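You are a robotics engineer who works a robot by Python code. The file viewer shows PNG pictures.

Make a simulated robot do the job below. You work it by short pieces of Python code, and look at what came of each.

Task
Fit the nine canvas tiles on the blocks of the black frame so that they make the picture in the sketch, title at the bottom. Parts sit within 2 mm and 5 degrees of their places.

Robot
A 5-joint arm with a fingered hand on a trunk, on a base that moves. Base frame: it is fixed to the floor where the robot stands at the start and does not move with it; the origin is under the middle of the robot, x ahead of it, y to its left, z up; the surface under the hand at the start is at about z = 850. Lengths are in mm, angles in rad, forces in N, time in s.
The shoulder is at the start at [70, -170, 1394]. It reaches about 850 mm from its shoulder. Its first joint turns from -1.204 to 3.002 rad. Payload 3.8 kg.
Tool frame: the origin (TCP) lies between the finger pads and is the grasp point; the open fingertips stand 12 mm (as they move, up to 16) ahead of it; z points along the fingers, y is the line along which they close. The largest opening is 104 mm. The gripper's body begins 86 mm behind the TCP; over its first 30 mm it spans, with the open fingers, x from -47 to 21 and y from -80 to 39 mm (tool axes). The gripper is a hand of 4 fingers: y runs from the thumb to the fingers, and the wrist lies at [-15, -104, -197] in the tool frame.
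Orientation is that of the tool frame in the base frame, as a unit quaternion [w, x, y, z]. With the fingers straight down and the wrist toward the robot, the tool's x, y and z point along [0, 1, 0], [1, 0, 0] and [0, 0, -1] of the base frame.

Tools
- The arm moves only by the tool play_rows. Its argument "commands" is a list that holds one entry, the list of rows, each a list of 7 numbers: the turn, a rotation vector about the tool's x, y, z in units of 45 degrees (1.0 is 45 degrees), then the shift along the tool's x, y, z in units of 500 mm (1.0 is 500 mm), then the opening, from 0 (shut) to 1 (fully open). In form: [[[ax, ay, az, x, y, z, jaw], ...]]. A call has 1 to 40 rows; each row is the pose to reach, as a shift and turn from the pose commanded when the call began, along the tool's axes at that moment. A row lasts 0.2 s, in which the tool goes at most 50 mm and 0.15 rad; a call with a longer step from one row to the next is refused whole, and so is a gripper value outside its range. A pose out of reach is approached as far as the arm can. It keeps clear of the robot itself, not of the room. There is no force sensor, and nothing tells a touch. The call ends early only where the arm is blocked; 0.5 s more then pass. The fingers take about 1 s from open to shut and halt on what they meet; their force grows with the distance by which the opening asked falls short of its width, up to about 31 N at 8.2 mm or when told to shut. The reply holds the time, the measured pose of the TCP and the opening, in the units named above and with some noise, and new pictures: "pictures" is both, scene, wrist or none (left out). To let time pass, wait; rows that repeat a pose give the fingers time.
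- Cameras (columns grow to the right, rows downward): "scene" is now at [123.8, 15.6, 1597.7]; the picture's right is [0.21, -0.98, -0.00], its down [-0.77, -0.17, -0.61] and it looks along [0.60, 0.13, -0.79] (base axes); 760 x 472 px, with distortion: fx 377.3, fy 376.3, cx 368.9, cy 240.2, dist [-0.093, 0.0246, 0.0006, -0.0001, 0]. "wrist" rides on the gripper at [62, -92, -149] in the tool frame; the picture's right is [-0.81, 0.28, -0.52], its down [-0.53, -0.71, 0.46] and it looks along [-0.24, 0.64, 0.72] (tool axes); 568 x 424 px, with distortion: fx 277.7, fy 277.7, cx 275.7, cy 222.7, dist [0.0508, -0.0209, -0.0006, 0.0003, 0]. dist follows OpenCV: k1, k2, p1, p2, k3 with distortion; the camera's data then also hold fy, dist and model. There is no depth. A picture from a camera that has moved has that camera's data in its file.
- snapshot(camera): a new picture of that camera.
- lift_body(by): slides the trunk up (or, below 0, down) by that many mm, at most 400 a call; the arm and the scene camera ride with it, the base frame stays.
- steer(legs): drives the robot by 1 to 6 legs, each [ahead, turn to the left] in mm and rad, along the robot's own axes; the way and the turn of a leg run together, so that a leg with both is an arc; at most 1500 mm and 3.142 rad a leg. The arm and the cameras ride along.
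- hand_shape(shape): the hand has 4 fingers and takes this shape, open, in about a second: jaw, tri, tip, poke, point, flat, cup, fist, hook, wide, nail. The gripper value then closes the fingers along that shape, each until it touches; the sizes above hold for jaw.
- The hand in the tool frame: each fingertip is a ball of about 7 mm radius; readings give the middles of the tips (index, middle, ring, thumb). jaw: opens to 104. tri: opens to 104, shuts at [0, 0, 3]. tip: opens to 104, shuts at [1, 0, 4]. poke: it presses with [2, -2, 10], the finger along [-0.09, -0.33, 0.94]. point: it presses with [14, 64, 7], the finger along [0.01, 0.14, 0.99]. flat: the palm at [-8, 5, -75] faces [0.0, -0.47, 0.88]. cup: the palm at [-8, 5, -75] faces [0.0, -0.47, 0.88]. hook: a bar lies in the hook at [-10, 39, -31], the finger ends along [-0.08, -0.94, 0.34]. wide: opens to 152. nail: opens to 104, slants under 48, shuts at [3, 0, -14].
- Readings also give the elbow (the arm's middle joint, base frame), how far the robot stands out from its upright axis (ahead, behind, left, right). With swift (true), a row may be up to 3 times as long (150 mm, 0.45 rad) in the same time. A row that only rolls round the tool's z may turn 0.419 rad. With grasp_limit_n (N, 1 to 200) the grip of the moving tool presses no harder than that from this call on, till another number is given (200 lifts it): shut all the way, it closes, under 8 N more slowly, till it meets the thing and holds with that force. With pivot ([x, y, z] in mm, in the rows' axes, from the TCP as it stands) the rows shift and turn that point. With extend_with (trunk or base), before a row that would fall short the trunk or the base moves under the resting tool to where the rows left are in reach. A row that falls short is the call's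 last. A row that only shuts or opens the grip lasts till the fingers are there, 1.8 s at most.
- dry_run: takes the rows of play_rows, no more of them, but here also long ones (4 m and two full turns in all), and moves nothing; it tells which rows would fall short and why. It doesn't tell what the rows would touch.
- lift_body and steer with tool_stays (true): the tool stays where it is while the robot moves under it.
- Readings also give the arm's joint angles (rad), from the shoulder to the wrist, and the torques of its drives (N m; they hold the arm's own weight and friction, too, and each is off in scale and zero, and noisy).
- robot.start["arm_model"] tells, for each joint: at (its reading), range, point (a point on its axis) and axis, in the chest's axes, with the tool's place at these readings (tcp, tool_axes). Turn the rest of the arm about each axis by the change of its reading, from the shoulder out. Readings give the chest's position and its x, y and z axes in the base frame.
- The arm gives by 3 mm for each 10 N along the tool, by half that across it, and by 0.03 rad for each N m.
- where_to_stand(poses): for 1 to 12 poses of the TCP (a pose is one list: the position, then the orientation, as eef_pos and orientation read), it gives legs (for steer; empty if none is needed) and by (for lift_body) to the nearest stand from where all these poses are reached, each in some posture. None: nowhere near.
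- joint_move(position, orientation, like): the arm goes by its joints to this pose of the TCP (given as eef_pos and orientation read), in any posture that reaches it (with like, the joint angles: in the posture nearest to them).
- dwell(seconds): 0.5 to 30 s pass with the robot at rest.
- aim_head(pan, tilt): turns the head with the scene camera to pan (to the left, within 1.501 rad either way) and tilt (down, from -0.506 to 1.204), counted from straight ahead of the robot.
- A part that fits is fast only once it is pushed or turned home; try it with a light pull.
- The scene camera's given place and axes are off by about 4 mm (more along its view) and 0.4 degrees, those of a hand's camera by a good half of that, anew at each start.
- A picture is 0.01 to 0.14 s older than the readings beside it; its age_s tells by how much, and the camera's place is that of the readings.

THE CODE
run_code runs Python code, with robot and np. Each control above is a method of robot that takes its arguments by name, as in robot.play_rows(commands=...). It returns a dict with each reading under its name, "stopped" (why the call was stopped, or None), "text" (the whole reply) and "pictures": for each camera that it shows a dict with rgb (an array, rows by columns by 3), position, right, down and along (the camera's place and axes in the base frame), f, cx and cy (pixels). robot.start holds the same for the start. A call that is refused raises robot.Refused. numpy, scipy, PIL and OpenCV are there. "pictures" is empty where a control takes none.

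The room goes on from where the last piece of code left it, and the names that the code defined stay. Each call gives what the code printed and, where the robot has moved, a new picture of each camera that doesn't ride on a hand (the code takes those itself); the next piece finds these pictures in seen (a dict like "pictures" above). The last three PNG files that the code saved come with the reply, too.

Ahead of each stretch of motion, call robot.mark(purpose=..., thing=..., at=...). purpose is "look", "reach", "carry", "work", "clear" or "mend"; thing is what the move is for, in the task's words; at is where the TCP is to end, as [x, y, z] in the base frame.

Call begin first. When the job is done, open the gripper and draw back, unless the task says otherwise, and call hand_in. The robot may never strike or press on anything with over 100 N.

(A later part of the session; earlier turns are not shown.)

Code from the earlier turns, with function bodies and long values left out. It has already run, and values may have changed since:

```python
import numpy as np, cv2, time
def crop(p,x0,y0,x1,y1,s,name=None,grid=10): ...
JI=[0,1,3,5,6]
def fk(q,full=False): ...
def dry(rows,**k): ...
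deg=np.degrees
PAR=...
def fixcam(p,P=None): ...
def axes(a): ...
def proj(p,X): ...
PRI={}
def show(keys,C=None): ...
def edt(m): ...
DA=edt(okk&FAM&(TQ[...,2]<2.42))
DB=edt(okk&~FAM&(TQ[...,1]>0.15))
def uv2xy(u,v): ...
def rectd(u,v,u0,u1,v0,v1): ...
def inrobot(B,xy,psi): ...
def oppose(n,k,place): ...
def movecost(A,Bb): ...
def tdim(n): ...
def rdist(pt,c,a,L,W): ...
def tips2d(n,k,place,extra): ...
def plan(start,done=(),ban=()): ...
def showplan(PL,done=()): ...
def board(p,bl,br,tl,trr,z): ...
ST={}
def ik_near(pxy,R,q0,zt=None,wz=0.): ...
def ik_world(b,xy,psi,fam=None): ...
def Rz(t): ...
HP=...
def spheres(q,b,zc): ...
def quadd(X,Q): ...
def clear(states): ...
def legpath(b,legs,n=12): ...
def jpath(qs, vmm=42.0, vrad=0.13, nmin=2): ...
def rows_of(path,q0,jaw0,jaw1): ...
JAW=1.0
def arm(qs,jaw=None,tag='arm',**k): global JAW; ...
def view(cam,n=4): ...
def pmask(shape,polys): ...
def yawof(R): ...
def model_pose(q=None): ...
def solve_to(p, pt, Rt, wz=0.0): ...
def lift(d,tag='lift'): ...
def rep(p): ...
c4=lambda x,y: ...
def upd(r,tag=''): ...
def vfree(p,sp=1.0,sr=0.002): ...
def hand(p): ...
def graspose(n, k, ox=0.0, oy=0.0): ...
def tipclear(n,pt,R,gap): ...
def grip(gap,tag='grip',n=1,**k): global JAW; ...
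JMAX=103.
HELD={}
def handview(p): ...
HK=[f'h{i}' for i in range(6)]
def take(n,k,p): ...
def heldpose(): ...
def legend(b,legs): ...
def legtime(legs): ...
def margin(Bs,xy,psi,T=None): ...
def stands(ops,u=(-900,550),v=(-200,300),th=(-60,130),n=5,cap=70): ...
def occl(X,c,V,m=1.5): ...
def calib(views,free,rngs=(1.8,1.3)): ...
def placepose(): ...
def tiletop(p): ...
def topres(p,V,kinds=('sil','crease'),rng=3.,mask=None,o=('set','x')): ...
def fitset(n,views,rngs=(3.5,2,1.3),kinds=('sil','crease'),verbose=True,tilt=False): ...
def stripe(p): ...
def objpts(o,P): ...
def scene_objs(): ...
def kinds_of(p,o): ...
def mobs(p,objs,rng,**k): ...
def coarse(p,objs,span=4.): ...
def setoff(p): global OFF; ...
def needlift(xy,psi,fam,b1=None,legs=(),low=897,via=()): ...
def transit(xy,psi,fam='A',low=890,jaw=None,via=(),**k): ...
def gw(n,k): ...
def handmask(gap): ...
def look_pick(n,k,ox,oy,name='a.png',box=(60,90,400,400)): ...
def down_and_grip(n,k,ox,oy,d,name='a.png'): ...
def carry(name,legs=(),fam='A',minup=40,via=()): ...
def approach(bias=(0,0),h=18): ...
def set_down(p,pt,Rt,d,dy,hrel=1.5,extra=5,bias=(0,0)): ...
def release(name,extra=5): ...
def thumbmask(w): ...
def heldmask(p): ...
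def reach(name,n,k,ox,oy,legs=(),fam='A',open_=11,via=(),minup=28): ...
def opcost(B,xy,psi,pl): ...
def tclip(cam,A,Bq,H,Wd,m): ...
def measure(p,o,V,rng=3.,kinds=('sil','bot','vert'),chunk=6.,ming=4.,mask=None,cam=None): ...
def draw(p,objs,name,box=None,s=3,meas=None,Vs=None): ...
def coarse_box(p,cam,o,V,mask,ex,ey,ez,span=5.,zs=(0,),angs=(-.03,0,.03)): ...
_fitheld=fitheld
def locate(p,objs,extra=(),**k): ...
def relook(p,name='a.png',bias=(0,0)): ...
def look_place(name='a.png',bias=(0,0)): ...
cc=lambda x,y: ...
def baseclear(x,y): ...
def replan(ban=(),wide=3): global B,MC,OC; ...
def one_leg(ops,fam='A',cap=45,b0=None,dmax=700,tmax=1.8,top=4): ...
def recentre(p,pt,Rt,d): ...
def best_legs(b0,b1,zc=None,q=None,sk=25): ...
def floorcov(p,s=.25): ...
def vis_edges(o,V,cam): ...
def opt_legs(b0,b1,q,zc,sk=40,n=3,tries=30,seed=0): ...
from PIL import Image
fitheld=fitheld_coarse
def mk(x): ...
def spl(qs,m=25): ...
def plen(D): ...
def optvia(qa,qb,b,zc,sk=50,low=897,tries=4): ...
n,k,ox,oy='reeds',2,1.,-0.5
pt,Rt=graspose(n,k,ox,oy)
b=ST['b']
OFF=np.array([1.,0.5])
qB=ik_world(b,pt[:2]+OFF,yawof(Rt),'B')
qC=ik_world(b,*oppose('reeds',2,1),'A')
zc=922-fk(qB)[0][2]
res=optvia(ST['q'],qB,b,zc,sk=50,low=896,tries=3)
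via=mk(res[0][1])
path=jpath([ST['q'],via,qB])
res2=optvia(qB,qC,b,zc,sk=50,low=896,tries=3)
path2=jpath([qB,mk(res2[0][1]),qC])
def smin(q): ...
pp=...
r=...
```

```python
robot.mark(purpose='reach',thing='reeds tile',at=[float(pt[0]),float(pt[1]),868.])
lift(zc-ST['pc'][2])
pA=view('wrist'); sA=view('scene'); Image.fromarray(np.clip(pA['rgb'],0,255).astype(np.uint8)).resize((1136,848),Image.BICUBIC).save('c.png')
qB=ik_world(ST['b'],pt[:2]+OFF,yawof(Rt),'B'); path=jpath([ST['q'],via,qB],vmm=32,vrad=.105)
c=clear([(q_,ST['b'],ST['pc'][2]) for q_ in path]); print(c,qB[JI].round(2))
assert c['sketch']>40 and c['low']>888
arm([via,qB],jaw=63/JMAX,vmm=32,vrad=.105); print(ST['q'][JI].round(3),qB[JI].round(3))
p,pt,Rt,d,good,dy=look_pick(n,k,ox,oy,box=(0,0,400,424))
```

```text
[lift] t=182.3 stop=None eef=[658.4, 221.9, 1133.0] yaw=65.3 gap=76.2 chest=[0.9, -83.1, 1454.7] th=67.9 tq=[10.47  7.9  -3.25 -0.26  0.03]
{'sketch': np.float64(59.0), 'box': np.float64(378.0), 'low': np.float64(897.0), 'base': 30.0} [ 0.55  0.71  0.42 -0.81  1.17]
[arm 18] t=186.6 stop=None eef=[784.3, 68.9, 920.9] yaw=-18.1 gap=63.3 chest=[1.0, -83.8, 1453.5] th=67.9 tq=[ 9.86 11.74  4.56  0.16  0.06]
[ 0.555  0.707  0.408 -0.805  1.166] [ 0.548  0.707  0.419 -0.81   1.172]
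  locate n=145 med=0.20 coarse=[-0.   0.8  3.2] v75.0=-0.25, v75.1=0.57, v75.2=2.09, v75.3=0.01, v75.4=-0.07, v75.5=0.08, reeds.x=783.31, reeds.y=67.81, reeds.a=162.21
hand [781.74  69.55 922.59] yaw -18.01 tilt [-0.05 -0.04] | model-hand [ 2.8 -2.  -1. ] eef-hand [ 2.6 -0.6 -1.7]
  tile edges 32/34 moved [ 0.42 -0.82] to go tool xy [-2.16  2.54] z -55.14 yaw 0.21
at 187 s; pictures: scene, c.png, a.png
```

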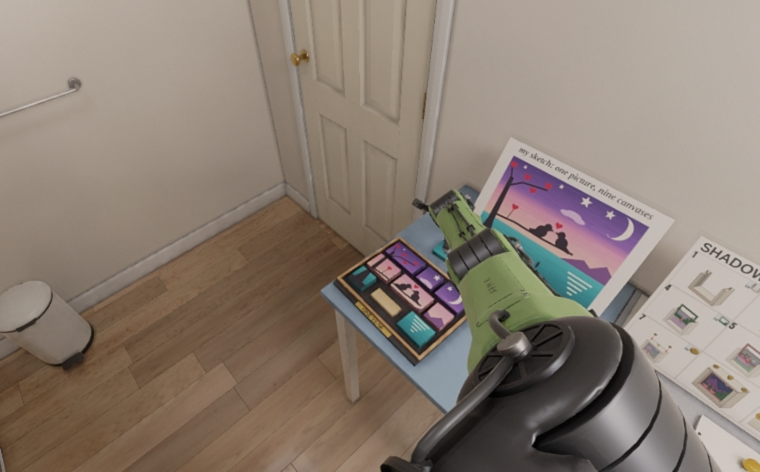

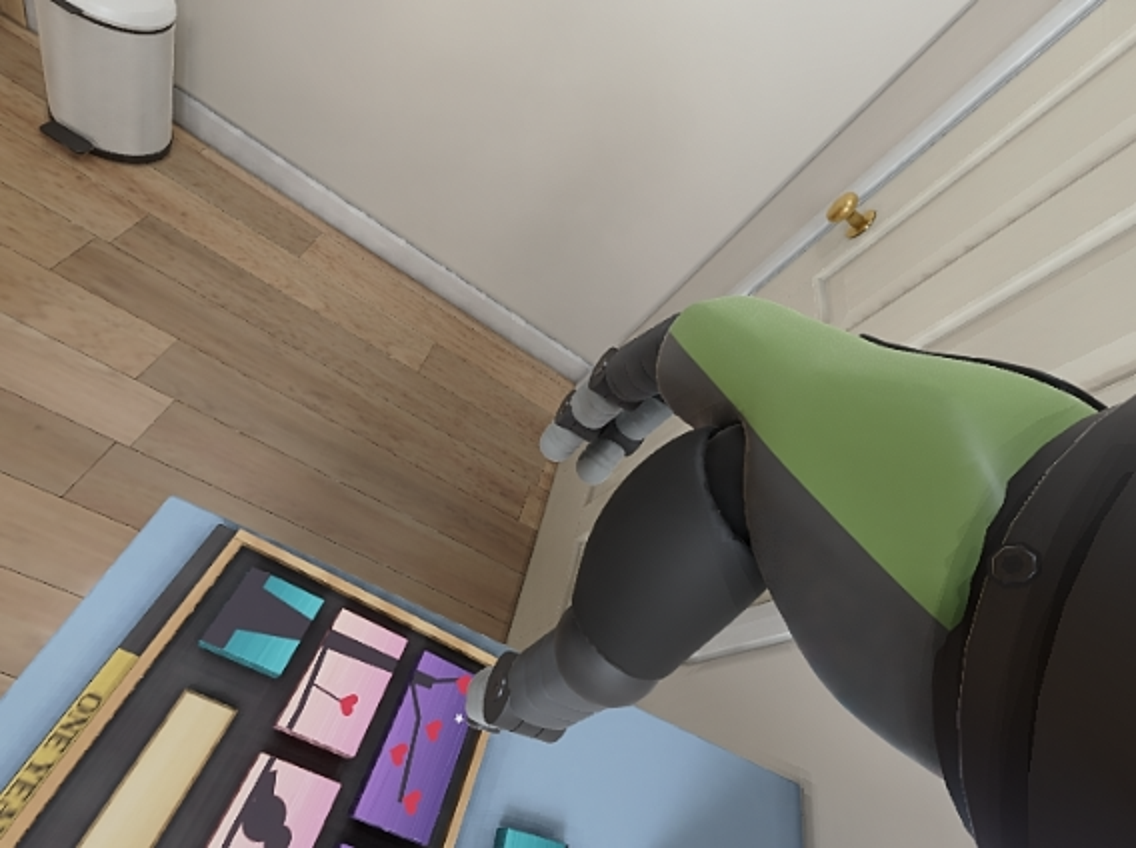

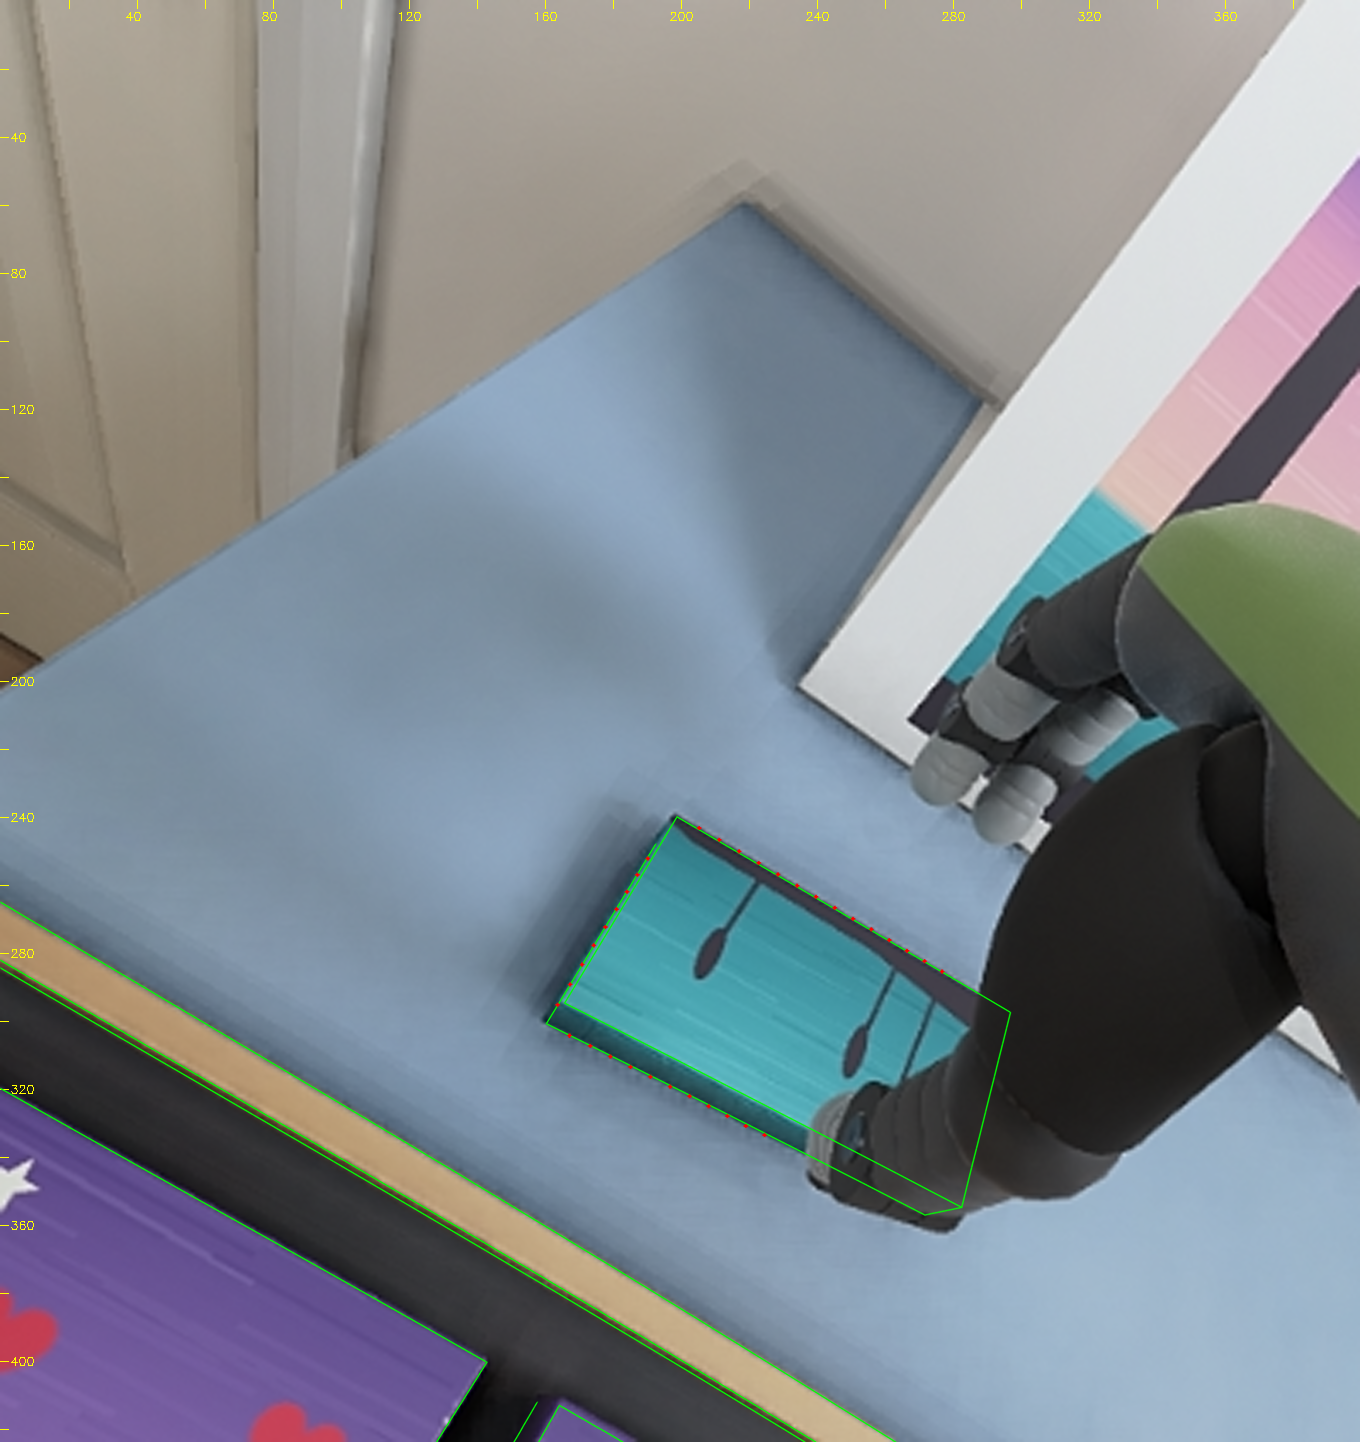

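```python
d[2]+=.6
p=down_and_grip(n,k,ox,oy,d)
if p is not None:
    p2=view('wrist'); fitheld(p2,name='b.png')
```

```text
[lift] t=187.9 stop=None eef=[782.9, 69.1, 867.9] yaw=-18.1 gap=63.3 chest=[1.2, -82.1, 1398.9] th=67.9 tq=[ 9.69 10.82  3.93  0.35  0.09]
  locate n=186 med=0.09 coarse=[-0.8  1.6  2.4] v76.0=-1.71, v76.1=0.93, v76.2=3.20, v76.3=-0.08, v76.4=-0.10, v76.5=0.15, reeds.x=783.46, reeds.y=67.64, reeds.a=161.89
hand [781.29  70.27 871.3 ] yaw -18.08 tilt [ 0.04 -0.09] | model-hand [ 3.1 -0.8 -3.7] eef-hand [ 1.6 -1.2 -3.4]
  tile edges 20/20 moved [ 0.15 -0.17] to go tool xy [-2.82  3.38] z -3.84 yaw -0.03
[lift] t=188.4 stop=None eef=[784.0, 67.9, 863.4] yaw=-18.0 gap=63.3 chest=[1.2, -83.1, 1396.9] th=67.9 tq=[ 1.031e+01  1.130e+01  3.880e+00  2.600e-01 -1.000e-02]
  locate n=186 med=0.07 coarse=[-1.6  2.4  1.6] v77.0=-2.51, v77.1=1.44, v77.2=2.81, v77.3=-0.06, v77.4=-0.09, v77.5=0.11, reeds.x=783.49, reeds.y=67.70, reeds.a=161.82
hand [781.8   69.71 867.04] yaw -17.98 tilt [0.06 0.03] | model-hand [ 2.3 -0.4 -3.2] eef-hand [ 2.2 -1.8 -3.6]
  tile edges 19/19 moved [0.02 0.06] to go tool xy [-2.39  2.73] z 0.41 yaw -0.2
[grip] t=189.7 stop=None eef=[783.8, 67.8, 863.2] yaw=-18.0 gap=43.7 chest=[1.2, -83.0, 1397.0] th=67.9 tq=[10.1  11.48  4.36  0.26  0.03]
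   tips [[9.2, 30.3, 3.8], [-9.4, 29.4, 4.3], [-25.0, -6.5, -60.3], [0.0, -30.3, 3.6]]
  coarse held jump [0.6  2.2  0.   0.03]
  held n=69 med=0.15 out=14 p=[-0.07  0.87 -1.75] rot=[-0.24  0.32  0.29]
at 190 s; pictures: scene, a.png, b.png
```

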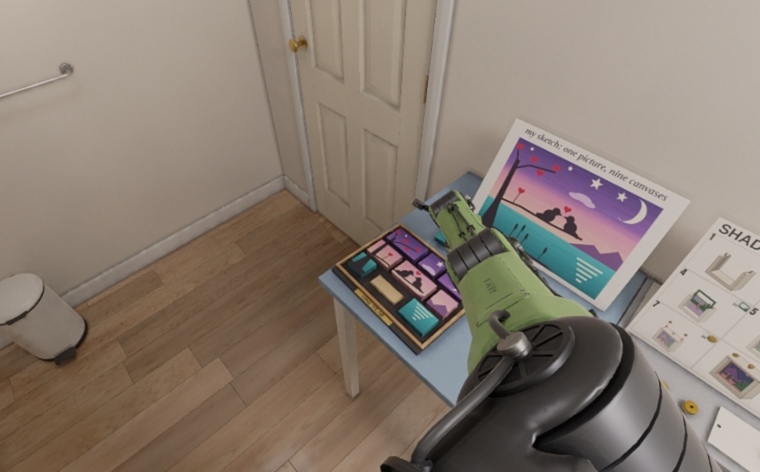

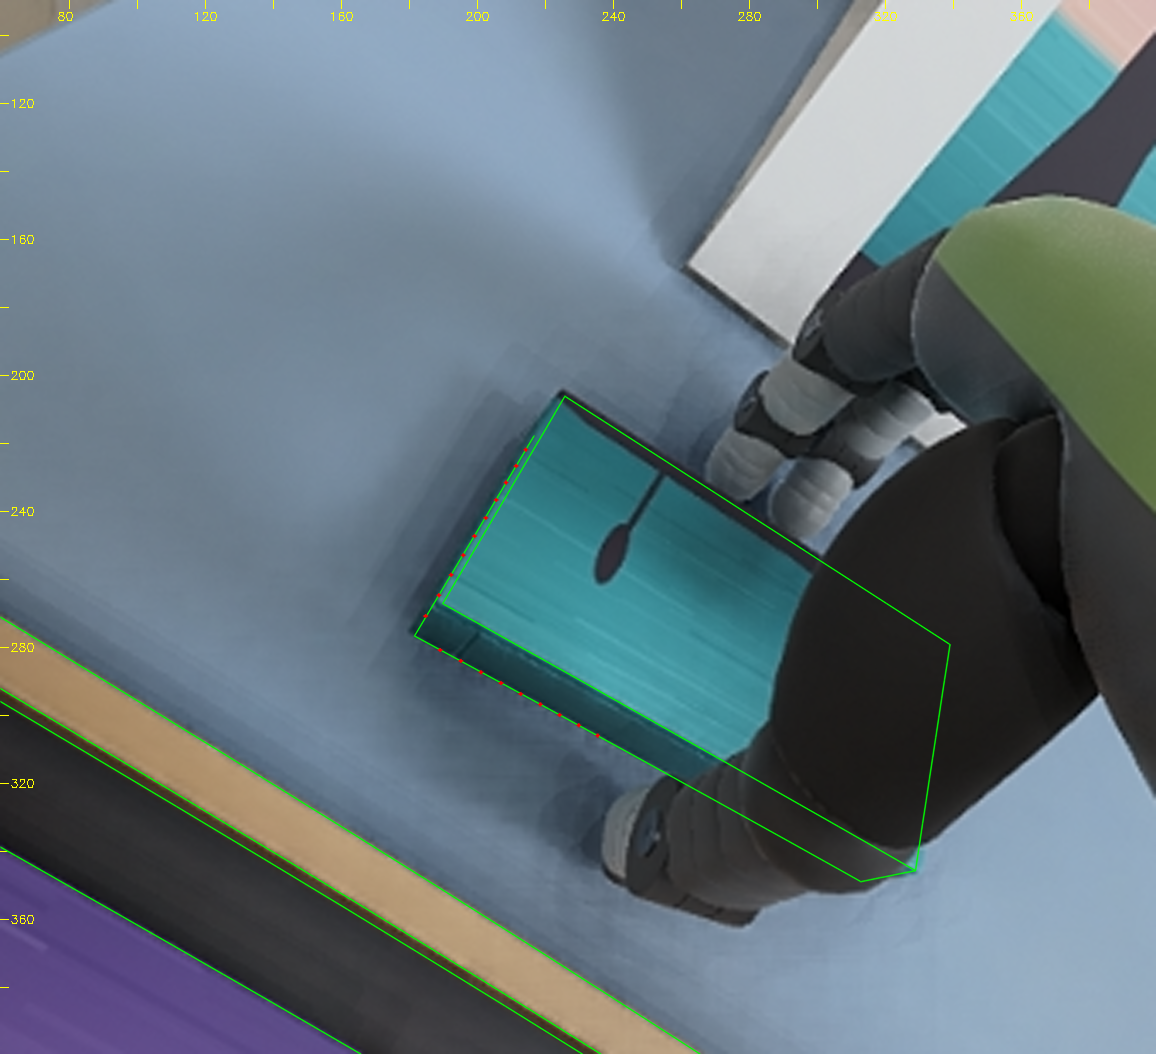

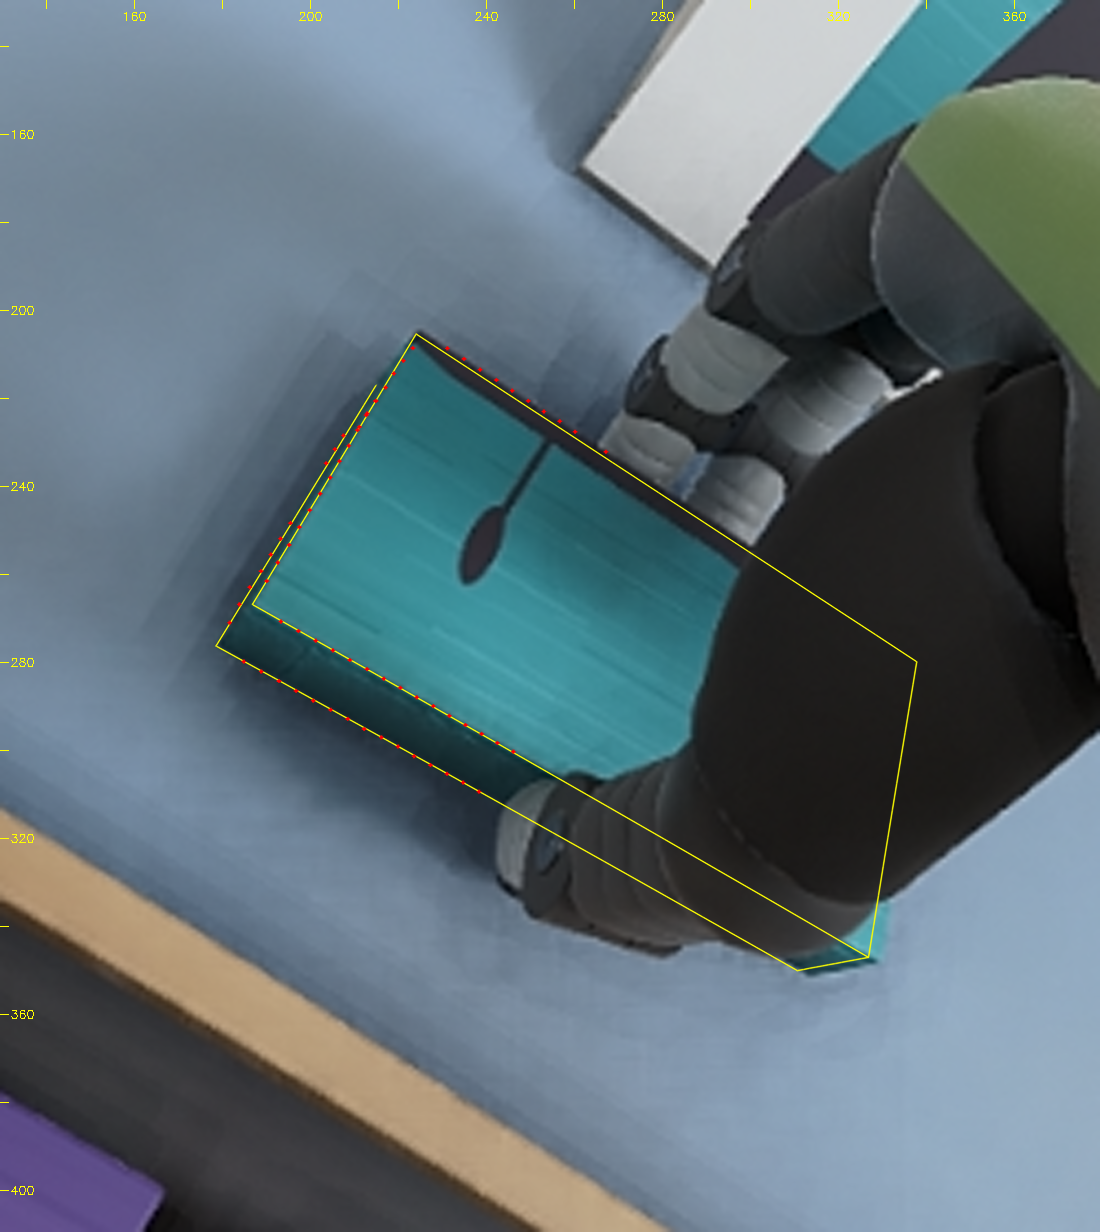

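```python
print({k_:PRI[k_] for k_ in HK}, HELD['p'])
hp,hR=heldpose()
HELD['p']=np.array([-1.5,0.,-4.]); 
for k_ in HK: PAR[k_]=0.
M=_fitheld(p2,(2.,1.2,1.,.8),name='b.png')
h=handview(p2); o=('held','reeds')
a=draw(h,[o],None,(170,195,260,295),10,[M]); c=draw(h,[o],None,(290,315,345,365),10,[M]); b_=crop(p2,290,315,345,365,10,grid=20)
oo=Image.new('RGB',(1450,1000)); oo.paste(Image.fromarray(a),(0,0)); oo.paste(Image.fromarray(b_),(900,0)); oo.paste(Image.fromarray(c),(900,500)); oo.save('c.png')
```

```text
{'h0': (0, 3), 'h1': (0, 3), 'h2': (0, 0.6), 'h3': (0, 0.009), 'h4': (0, 0.009), 'h5': (0, 0.08)} [-1.3894308  -1.2        -1.10641222]
  held n=62 med=0.06 out=0 p=[-1.07 -0.19 -4.51] rot=[-0.45  0.07  0.14]
at 190 s; pictures: b.png, c.png
```

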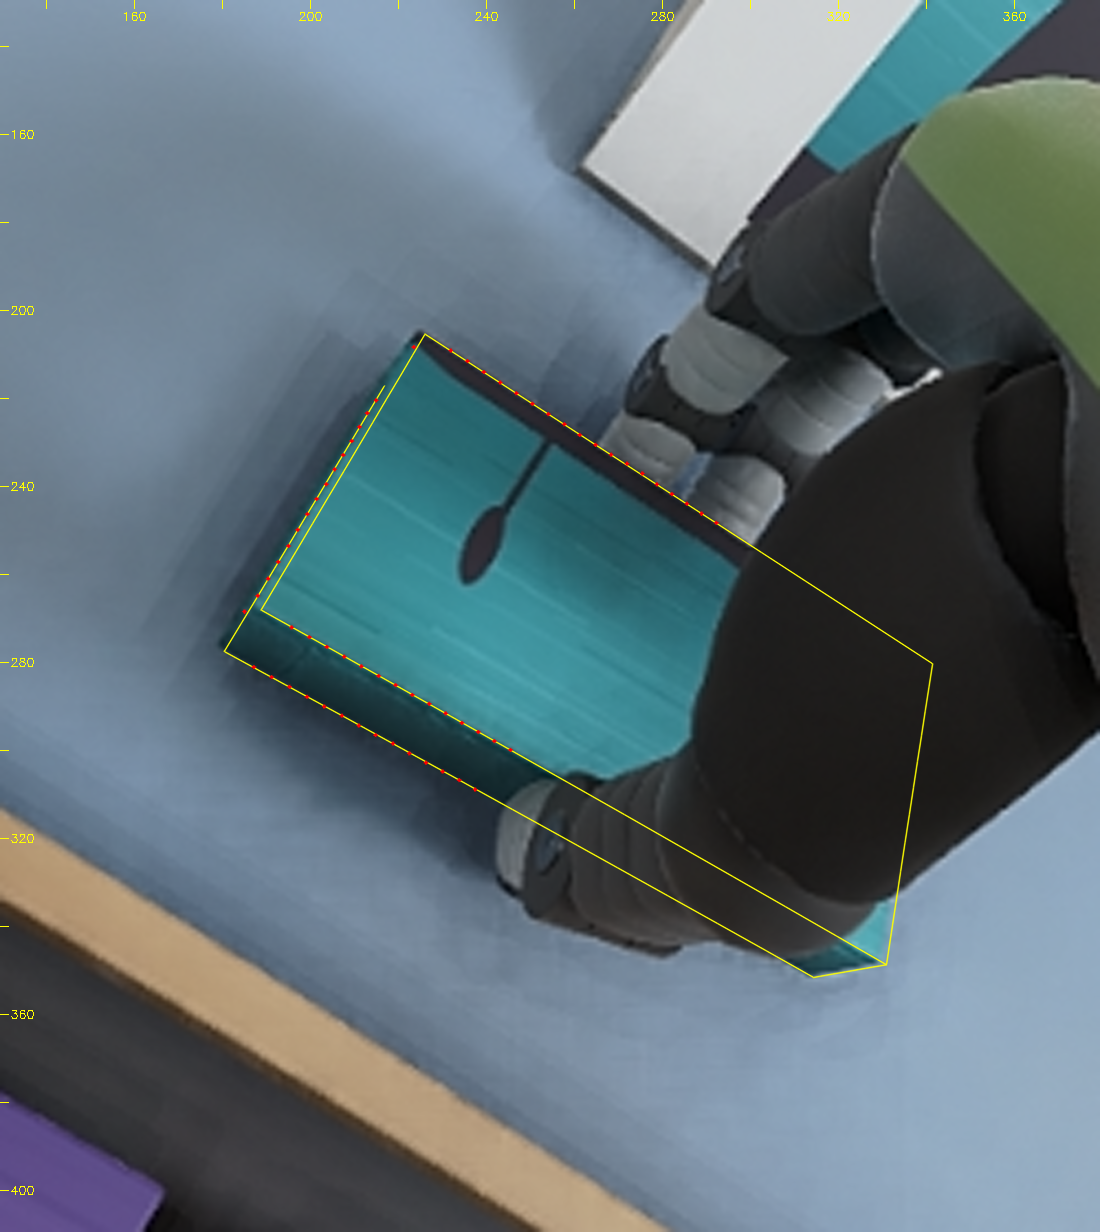

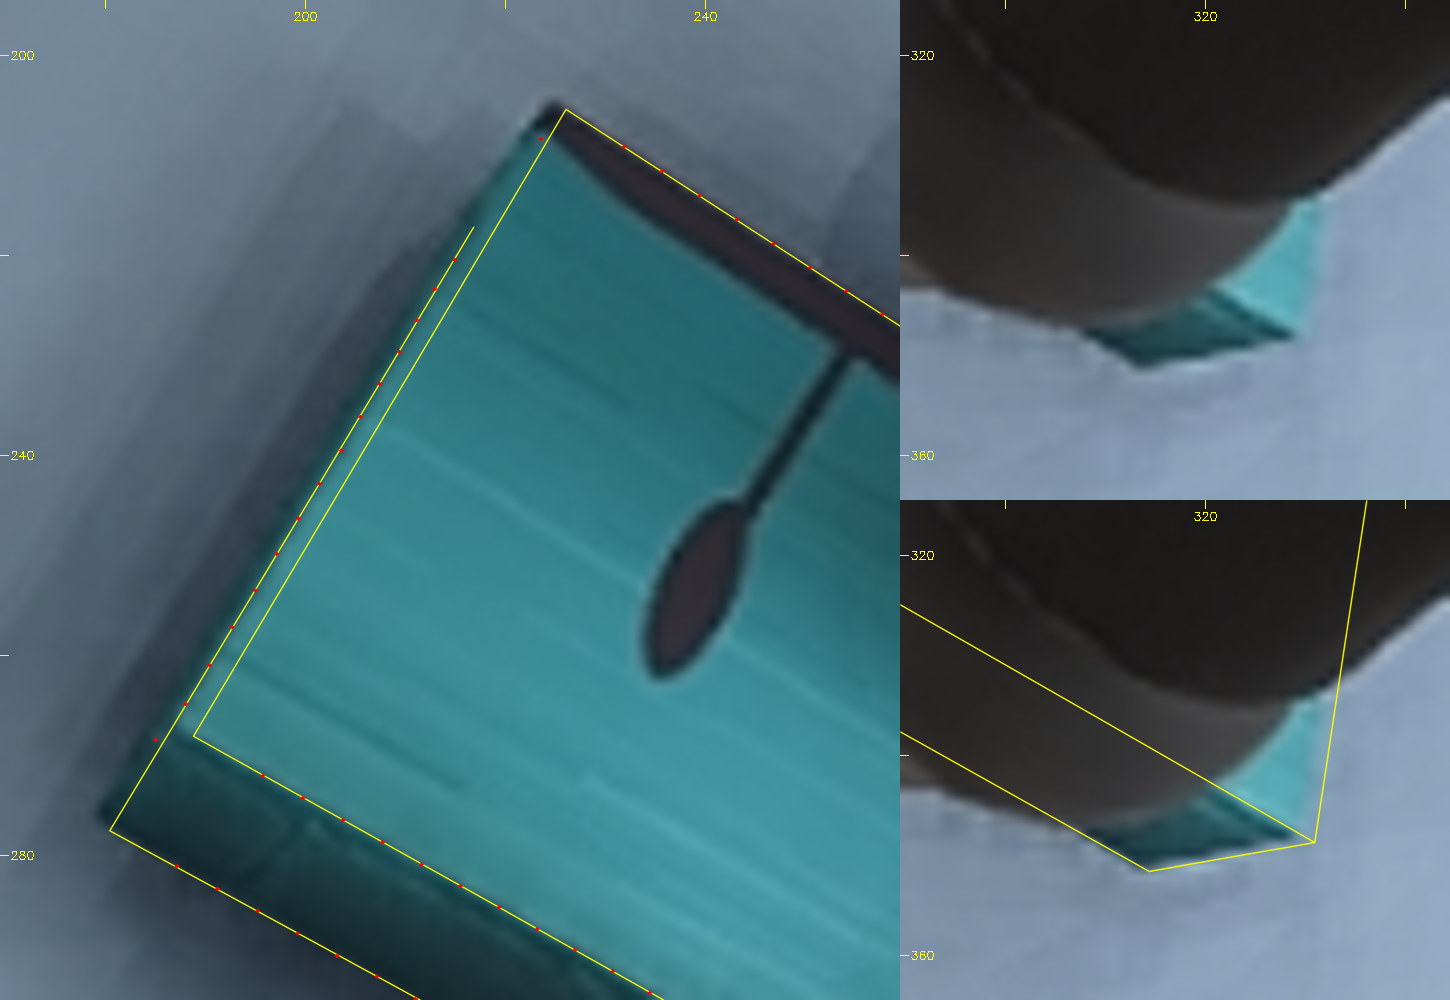

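```python
PAR['h0']+=1.1; M=_fitheld(p2,(.6,.6)); 
cam=fixcam(handview(p2))
im=crop(p2,225,285,305,365,13,grid=10)
f=lambda uv:np.rint(((uv-[225,285])+.5)*13*8-4).astype(np.int32)
tip=np.array([0,-30.3,3.6])
def ball(c,r,col):
    v=c-cam['position']; v/=np.linalg.norm(v); a=np.cross(v,[1,0,0]); a/=np.linalg.norm(a); b_=np.cross(v,a); t=np.linspace(0,2*np.pi,40)
    cv2.polylines(im,[f(proj(cam,c+r*(np.cos(t)[:,None]*a+np.sin(t)[:,None]*b_)))],True,col,1,cv2.LINE_AA,3)
ball(tip,7.15,(255,255,0))
for y_,z_ in ((-30.3,-6.4),(-30.3,-16.4)): ball(np.array([0,y_,z_]),7.15,(0,255,0))
for y_,z_ in ((-35.3,-6.4),(-40.3,-16.4)): ball(np.array([0,y_,z_]),7.15,(255,0,0))
Image.fromarray(im).save('b.png')
from scipy.optimize import least_squares
for x_ in(6,8,10):
    s=least_squares(lambda u:proj(cam,np.array([[x_,u[0],u[1]]]))[0]-[254.5,322],[-35,-15]); print(x_,s.x.round(1))
print(HP.round(0))
```

```text
held n=75 med=0.07 out=0 p=[ 0.18 -0.17 -4.46] rot=[-0.45  0.31  0.04]
6 [-36.8 -11.5]
8 [-38.8 -16.4]
10 [-40.7 -21.4]
[[   0.   45.    8.    9.]
 [ -28.   45.    4.    9.]
 [   0.  -45.    8.    9.]
 [   6.   60.  -35.   14.]
 [ -28.   60.  -35.   14.]
 [ -10.   30.  -85.   35.]
 [ -10.  -50.  -80.   35.]
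 [  62.  -92. -149.   32.]
 [ -15. -104. -197.   55.]
 [  50.    0.   14.    8.]
 [ -50.    0.   14.    8.]]
at 190 s; pictures: b.png
```

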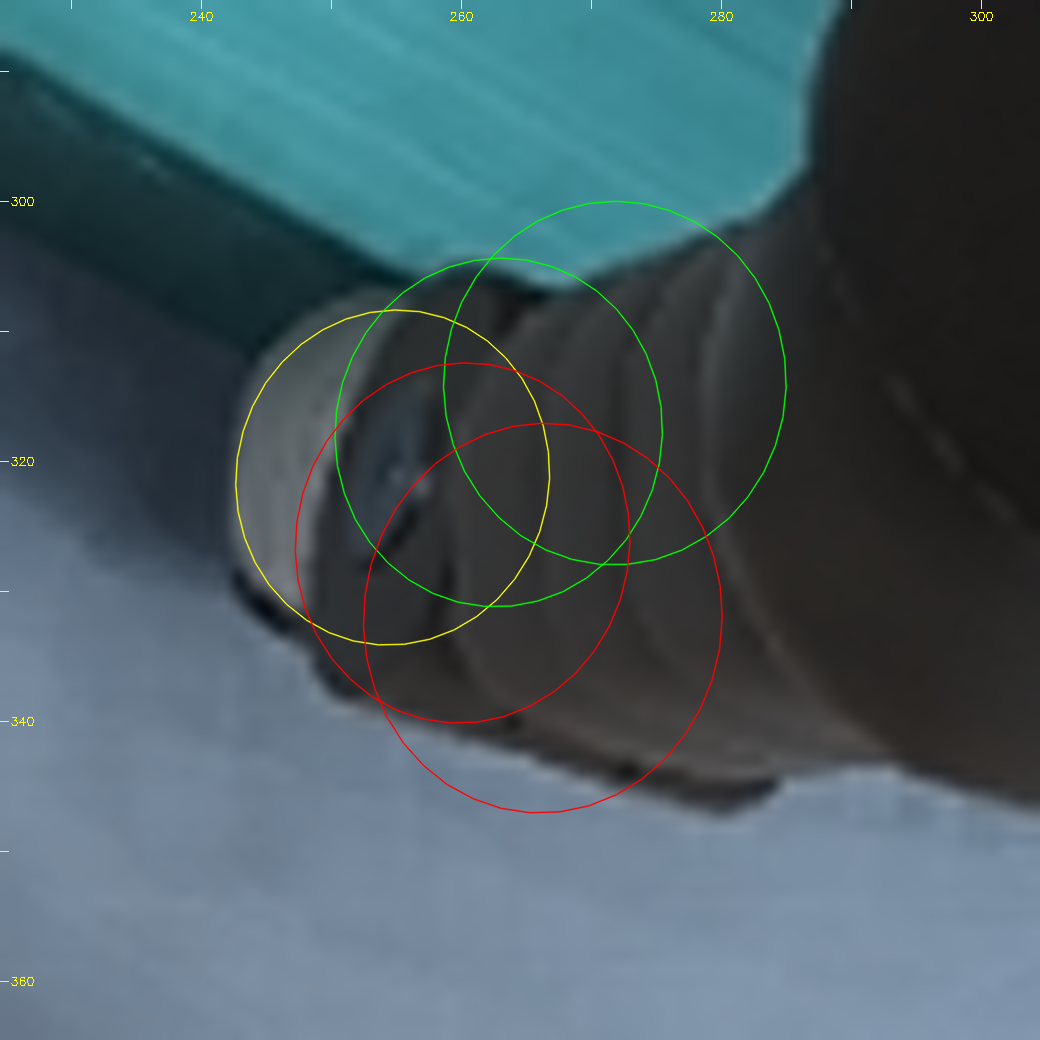

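```python
HELD['p']=np.array([0.18,-0.17,-4.46]); PAR['h0']=PAR['h1']=PAR['h2']=0.
def fitheld(p,rngs=None,name=None,**k): return _fitheld(p,(1.0,.8,.8),name,**k)
OFF=np.array([1.3,-0.2]); BI=(0,.7)
pt,Rt=placepose(); pt=pt+Rt@np.r_[BI,0]; b=ST['b']
qC=ik_world(b,pt[:2]+OFF,yawof(Rt),'A'); print(qC[JI].round(2),fk(qC)[0].round(0),pt.round(1))
zc=ST['pc'][2]+56
res2=optvia(ST['q'],qC,b,zc,sk=50,low=893,tries=3); via2=mk(res2[0][1]); path2=jpath([ST['q'],via2,qC],vmm=36,vrad=.125)
c=clear([(q_,b,zc) for q_ in path2]); r=dry(rows_of(path2,ST['q'],JAW,JAW)); print(len(path2),via2[JI].round(2),c,r['text'])
assert c['sketch']>40 and c['low']>890 and r['text'].startswith('every row')
robot.mark(purpose='carry',thing='reeds tile',at=[float(v) for v in pt])
lift(56)
pB=view('wrist'); fitheld(pB,name='b.png')
arm([via2,qC],vmm=36,vrad=.125); print(ST['q'][JI].round(3),qC[JI].round(3))
p,pt,Rt,d,dy,ok=look_place(bias=BI); print(ok); pC=p
```

```text
[-0.94  2.22  1.25  1.17  0.89] [ 451. -428. -269.] [566.2 174.6 873.7]
27 [-0.66  0.95  1.96 -0.57  1.03] {'sketch': np.float64(59.0), 'box': np.float64(394.0), 'low': np.float64(893.0), 'base': 29.0} every row is in reach
fingertips at the last pose, as now bent (base frame): [[537.0, 181.0, 1123.0], [545.0, 196.0, 1123.0], [584.0, 196.0, 1187.0], [596.0, 164.0, 1124.0]]
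[lift] t=191.0 stop=None eef=[784.7, 67.9, 917.3] yaw=-18.2 gap=45.2 chest=[0.8, -82.0, 1448.6] th=67.9 tq=[1.048e+01 1.237e+01 4.290e+00 1.900e-01 1.000e-02]
  held n=79 med=0.11 out=3 p=[ 0.31 -0.67 -4.31] rot=[-0.36  1.26 -0.14]
[arm 27] t=196.9 stop=None eef=[566.9, 173.2, 1181.4] yaw=156.2 gap=46.1 chest=[1.0, -83.4, 1448.4] th=67.9 tq=[ 1.133e+01  7.440e+00 -2.840e+00  3.200e-01  1.000e-02]
[-0.934  2.215  1.253  1.178  0.892] [-0.942  2.22   1.252  1.175  0.894]
  held n=75 med=0.07 out=1 p=[ 0.35 -1.12 -4.34] rot=[-0.38  0.53  1.09]
  locate n=296 med=0.18 coarse=[-0.  -0.  -0.8] v80.0=-0.29, v80.1=-0.18, v80.2=-1.02, v80.3=0.01, v80.4=-0.03, v80.5=-0.00
hand [ 566.    174.55 1180.03] yaw 156.14 tilt [-0.18  0.4 ] | model-hand [ 1.4 -0.3  1.7] eef-hand [ 0.9 -1.3  1.4]
  to go tool xy [-0.36  0.78] z -306.23 yaw 1.2
True
at 197 s; pictures: scene, b.png, a.png
```

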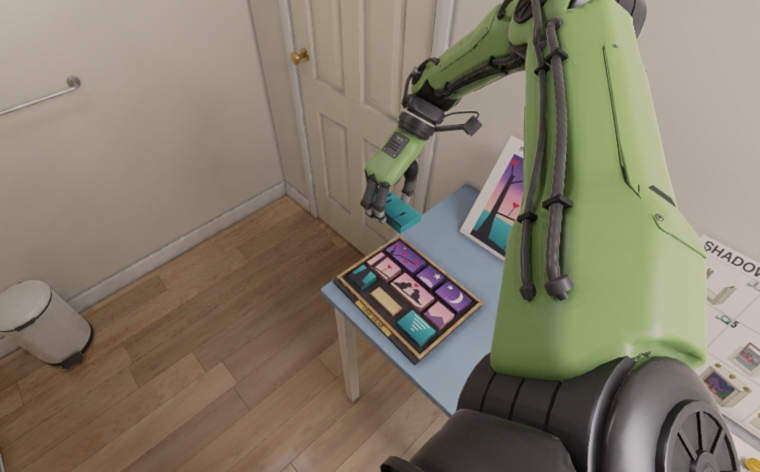

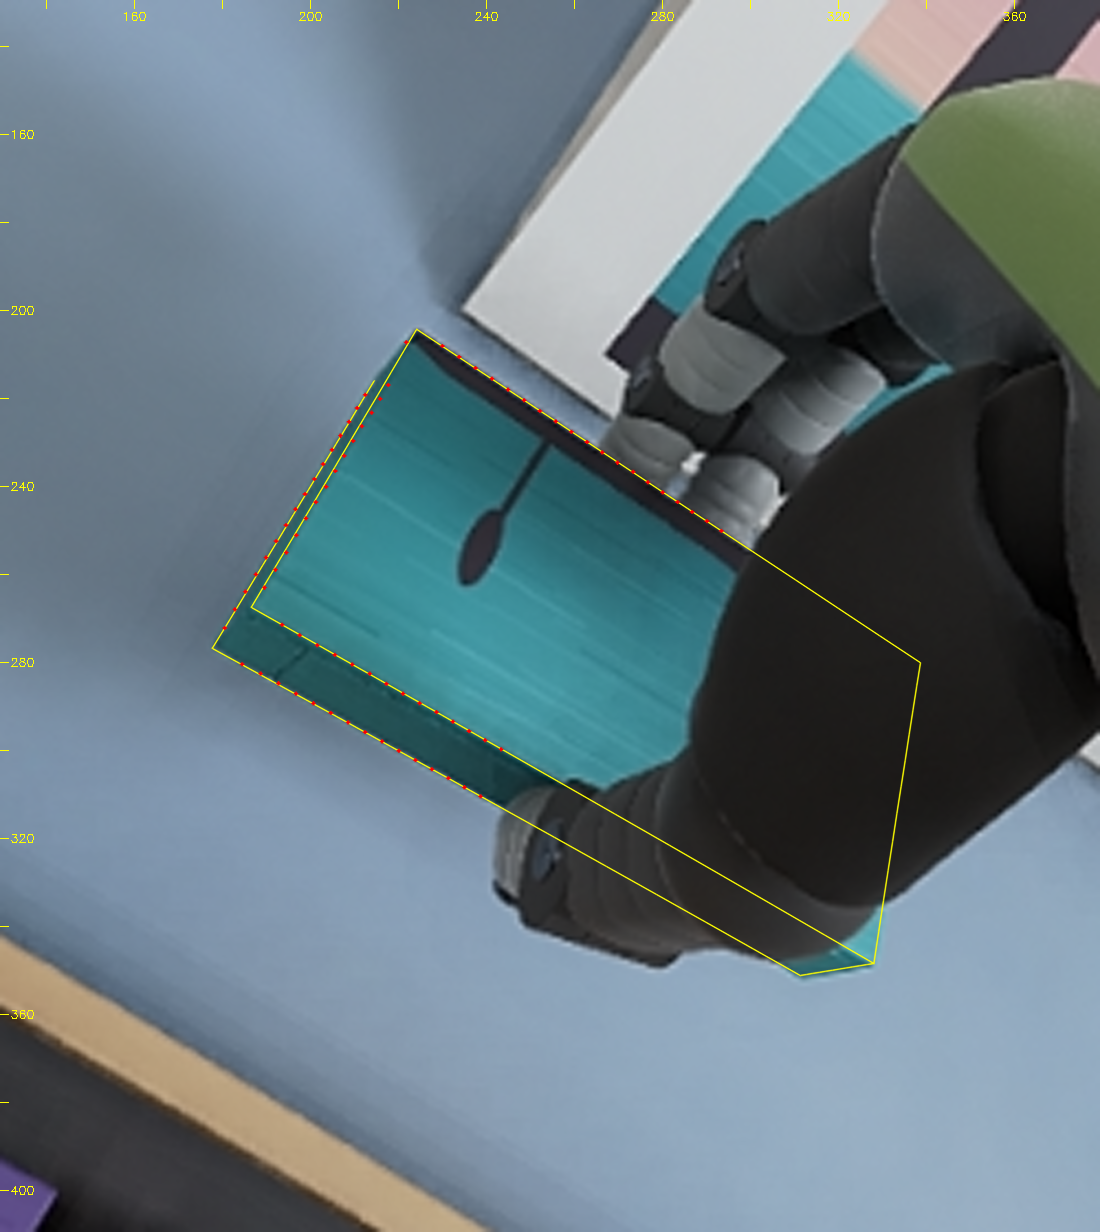

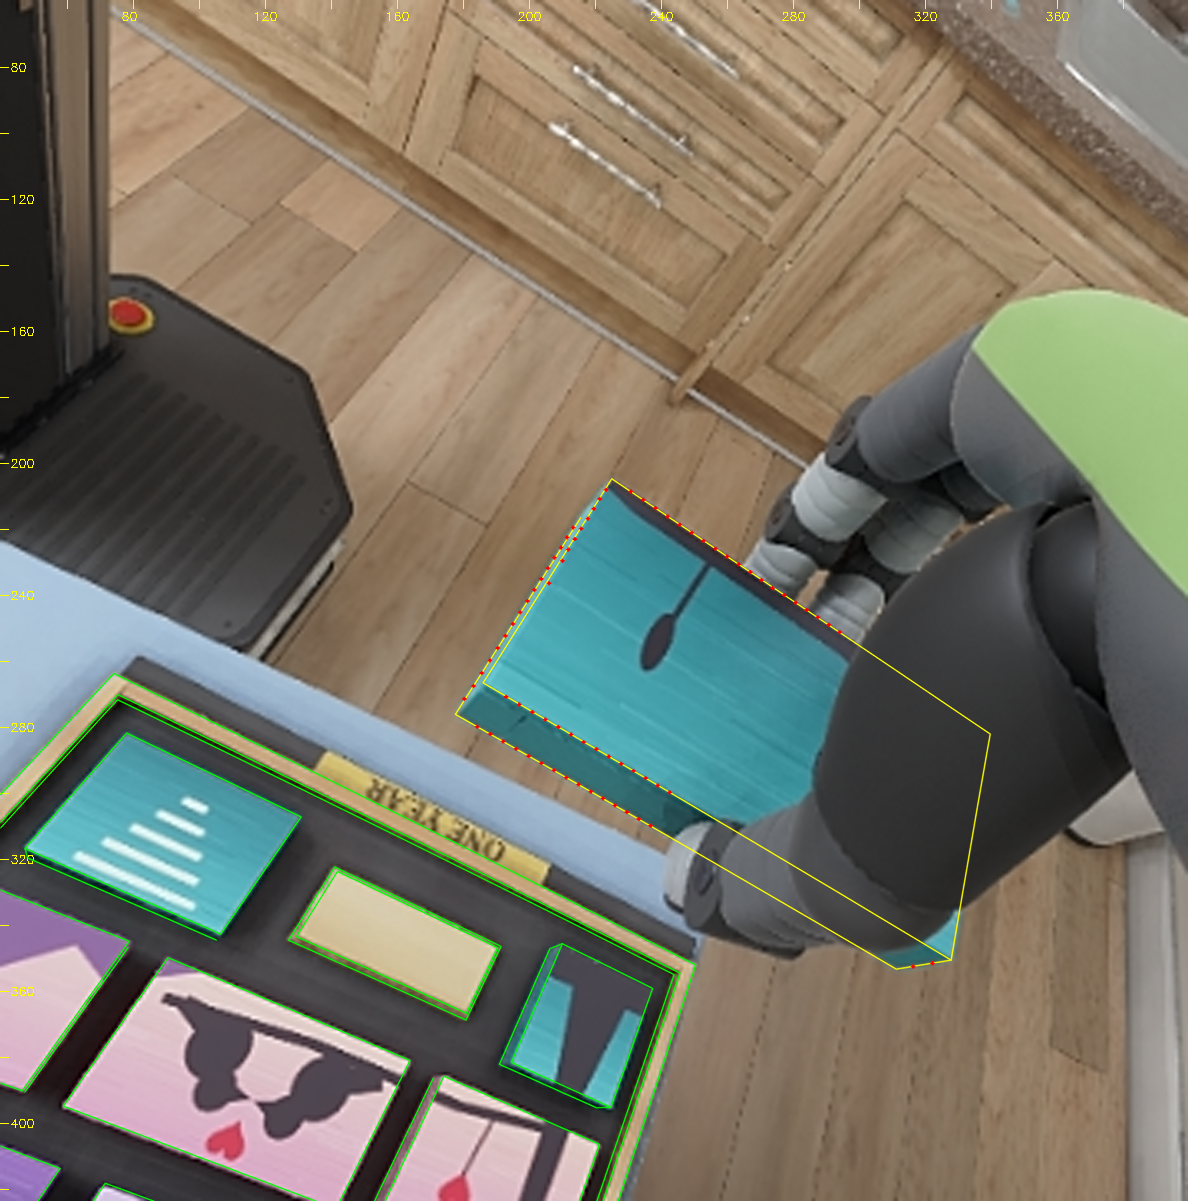

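```python
lift(d[2]+23); p,pt,Rt,d,dy,ok=look_place(bias=BI); print(ok)
h=handview(p); o=('held','reeds')
a=draw(h,[o],None,(170,195,260,295),10); c=draw(h,[o],None,(290,315,345,365),10); b_=crop(p,290,315,345,365,10,grid=20)
oo=Image.new('RGB',(1450,1000)); oo.paste(Image.fromarray(a),(0,0)); oo.paste(Image.fromarray(b_),(900,0)); oo.paste(Image.fromarray(c),(900,500)); oo.save('c.png')
```

```text
[lift] t=200.7 stop=None eef=[567.0, 173.6, 898.8] yaw=156.2 gap=46.2 chest=[0.9, -82.7, 1169.8] th=67.9 tq=[ 1.128e+01  7.280e+00 -3.080e+00  3.500e-01 -1.000e-02]
  held n=69 med=0.06 out=0 p=[ 0.36 -1.28 -4.65] rot=[-0.31  0.67  1.67]
  locate n=301 med=0.22 coarse=[ 0.8 -0.  -0.8] v81.0=0.18, v81.1=0.10, v81.2=-0.27, v81.3=-0.06, v81.4=-0.15, v81.5=0.09
hand [565.41 173.78 897.97] yaw 156.05 tilt [0.24 0.35] | model-hand [1.5 0.1 0.2] eef-hand [ 1.6 -0.2  0.8]
  to go tool xy [-1.3   0.73] z -24.47 yaw 1.87
True
at 201 s; pictures: scene, a.png, c.png
```

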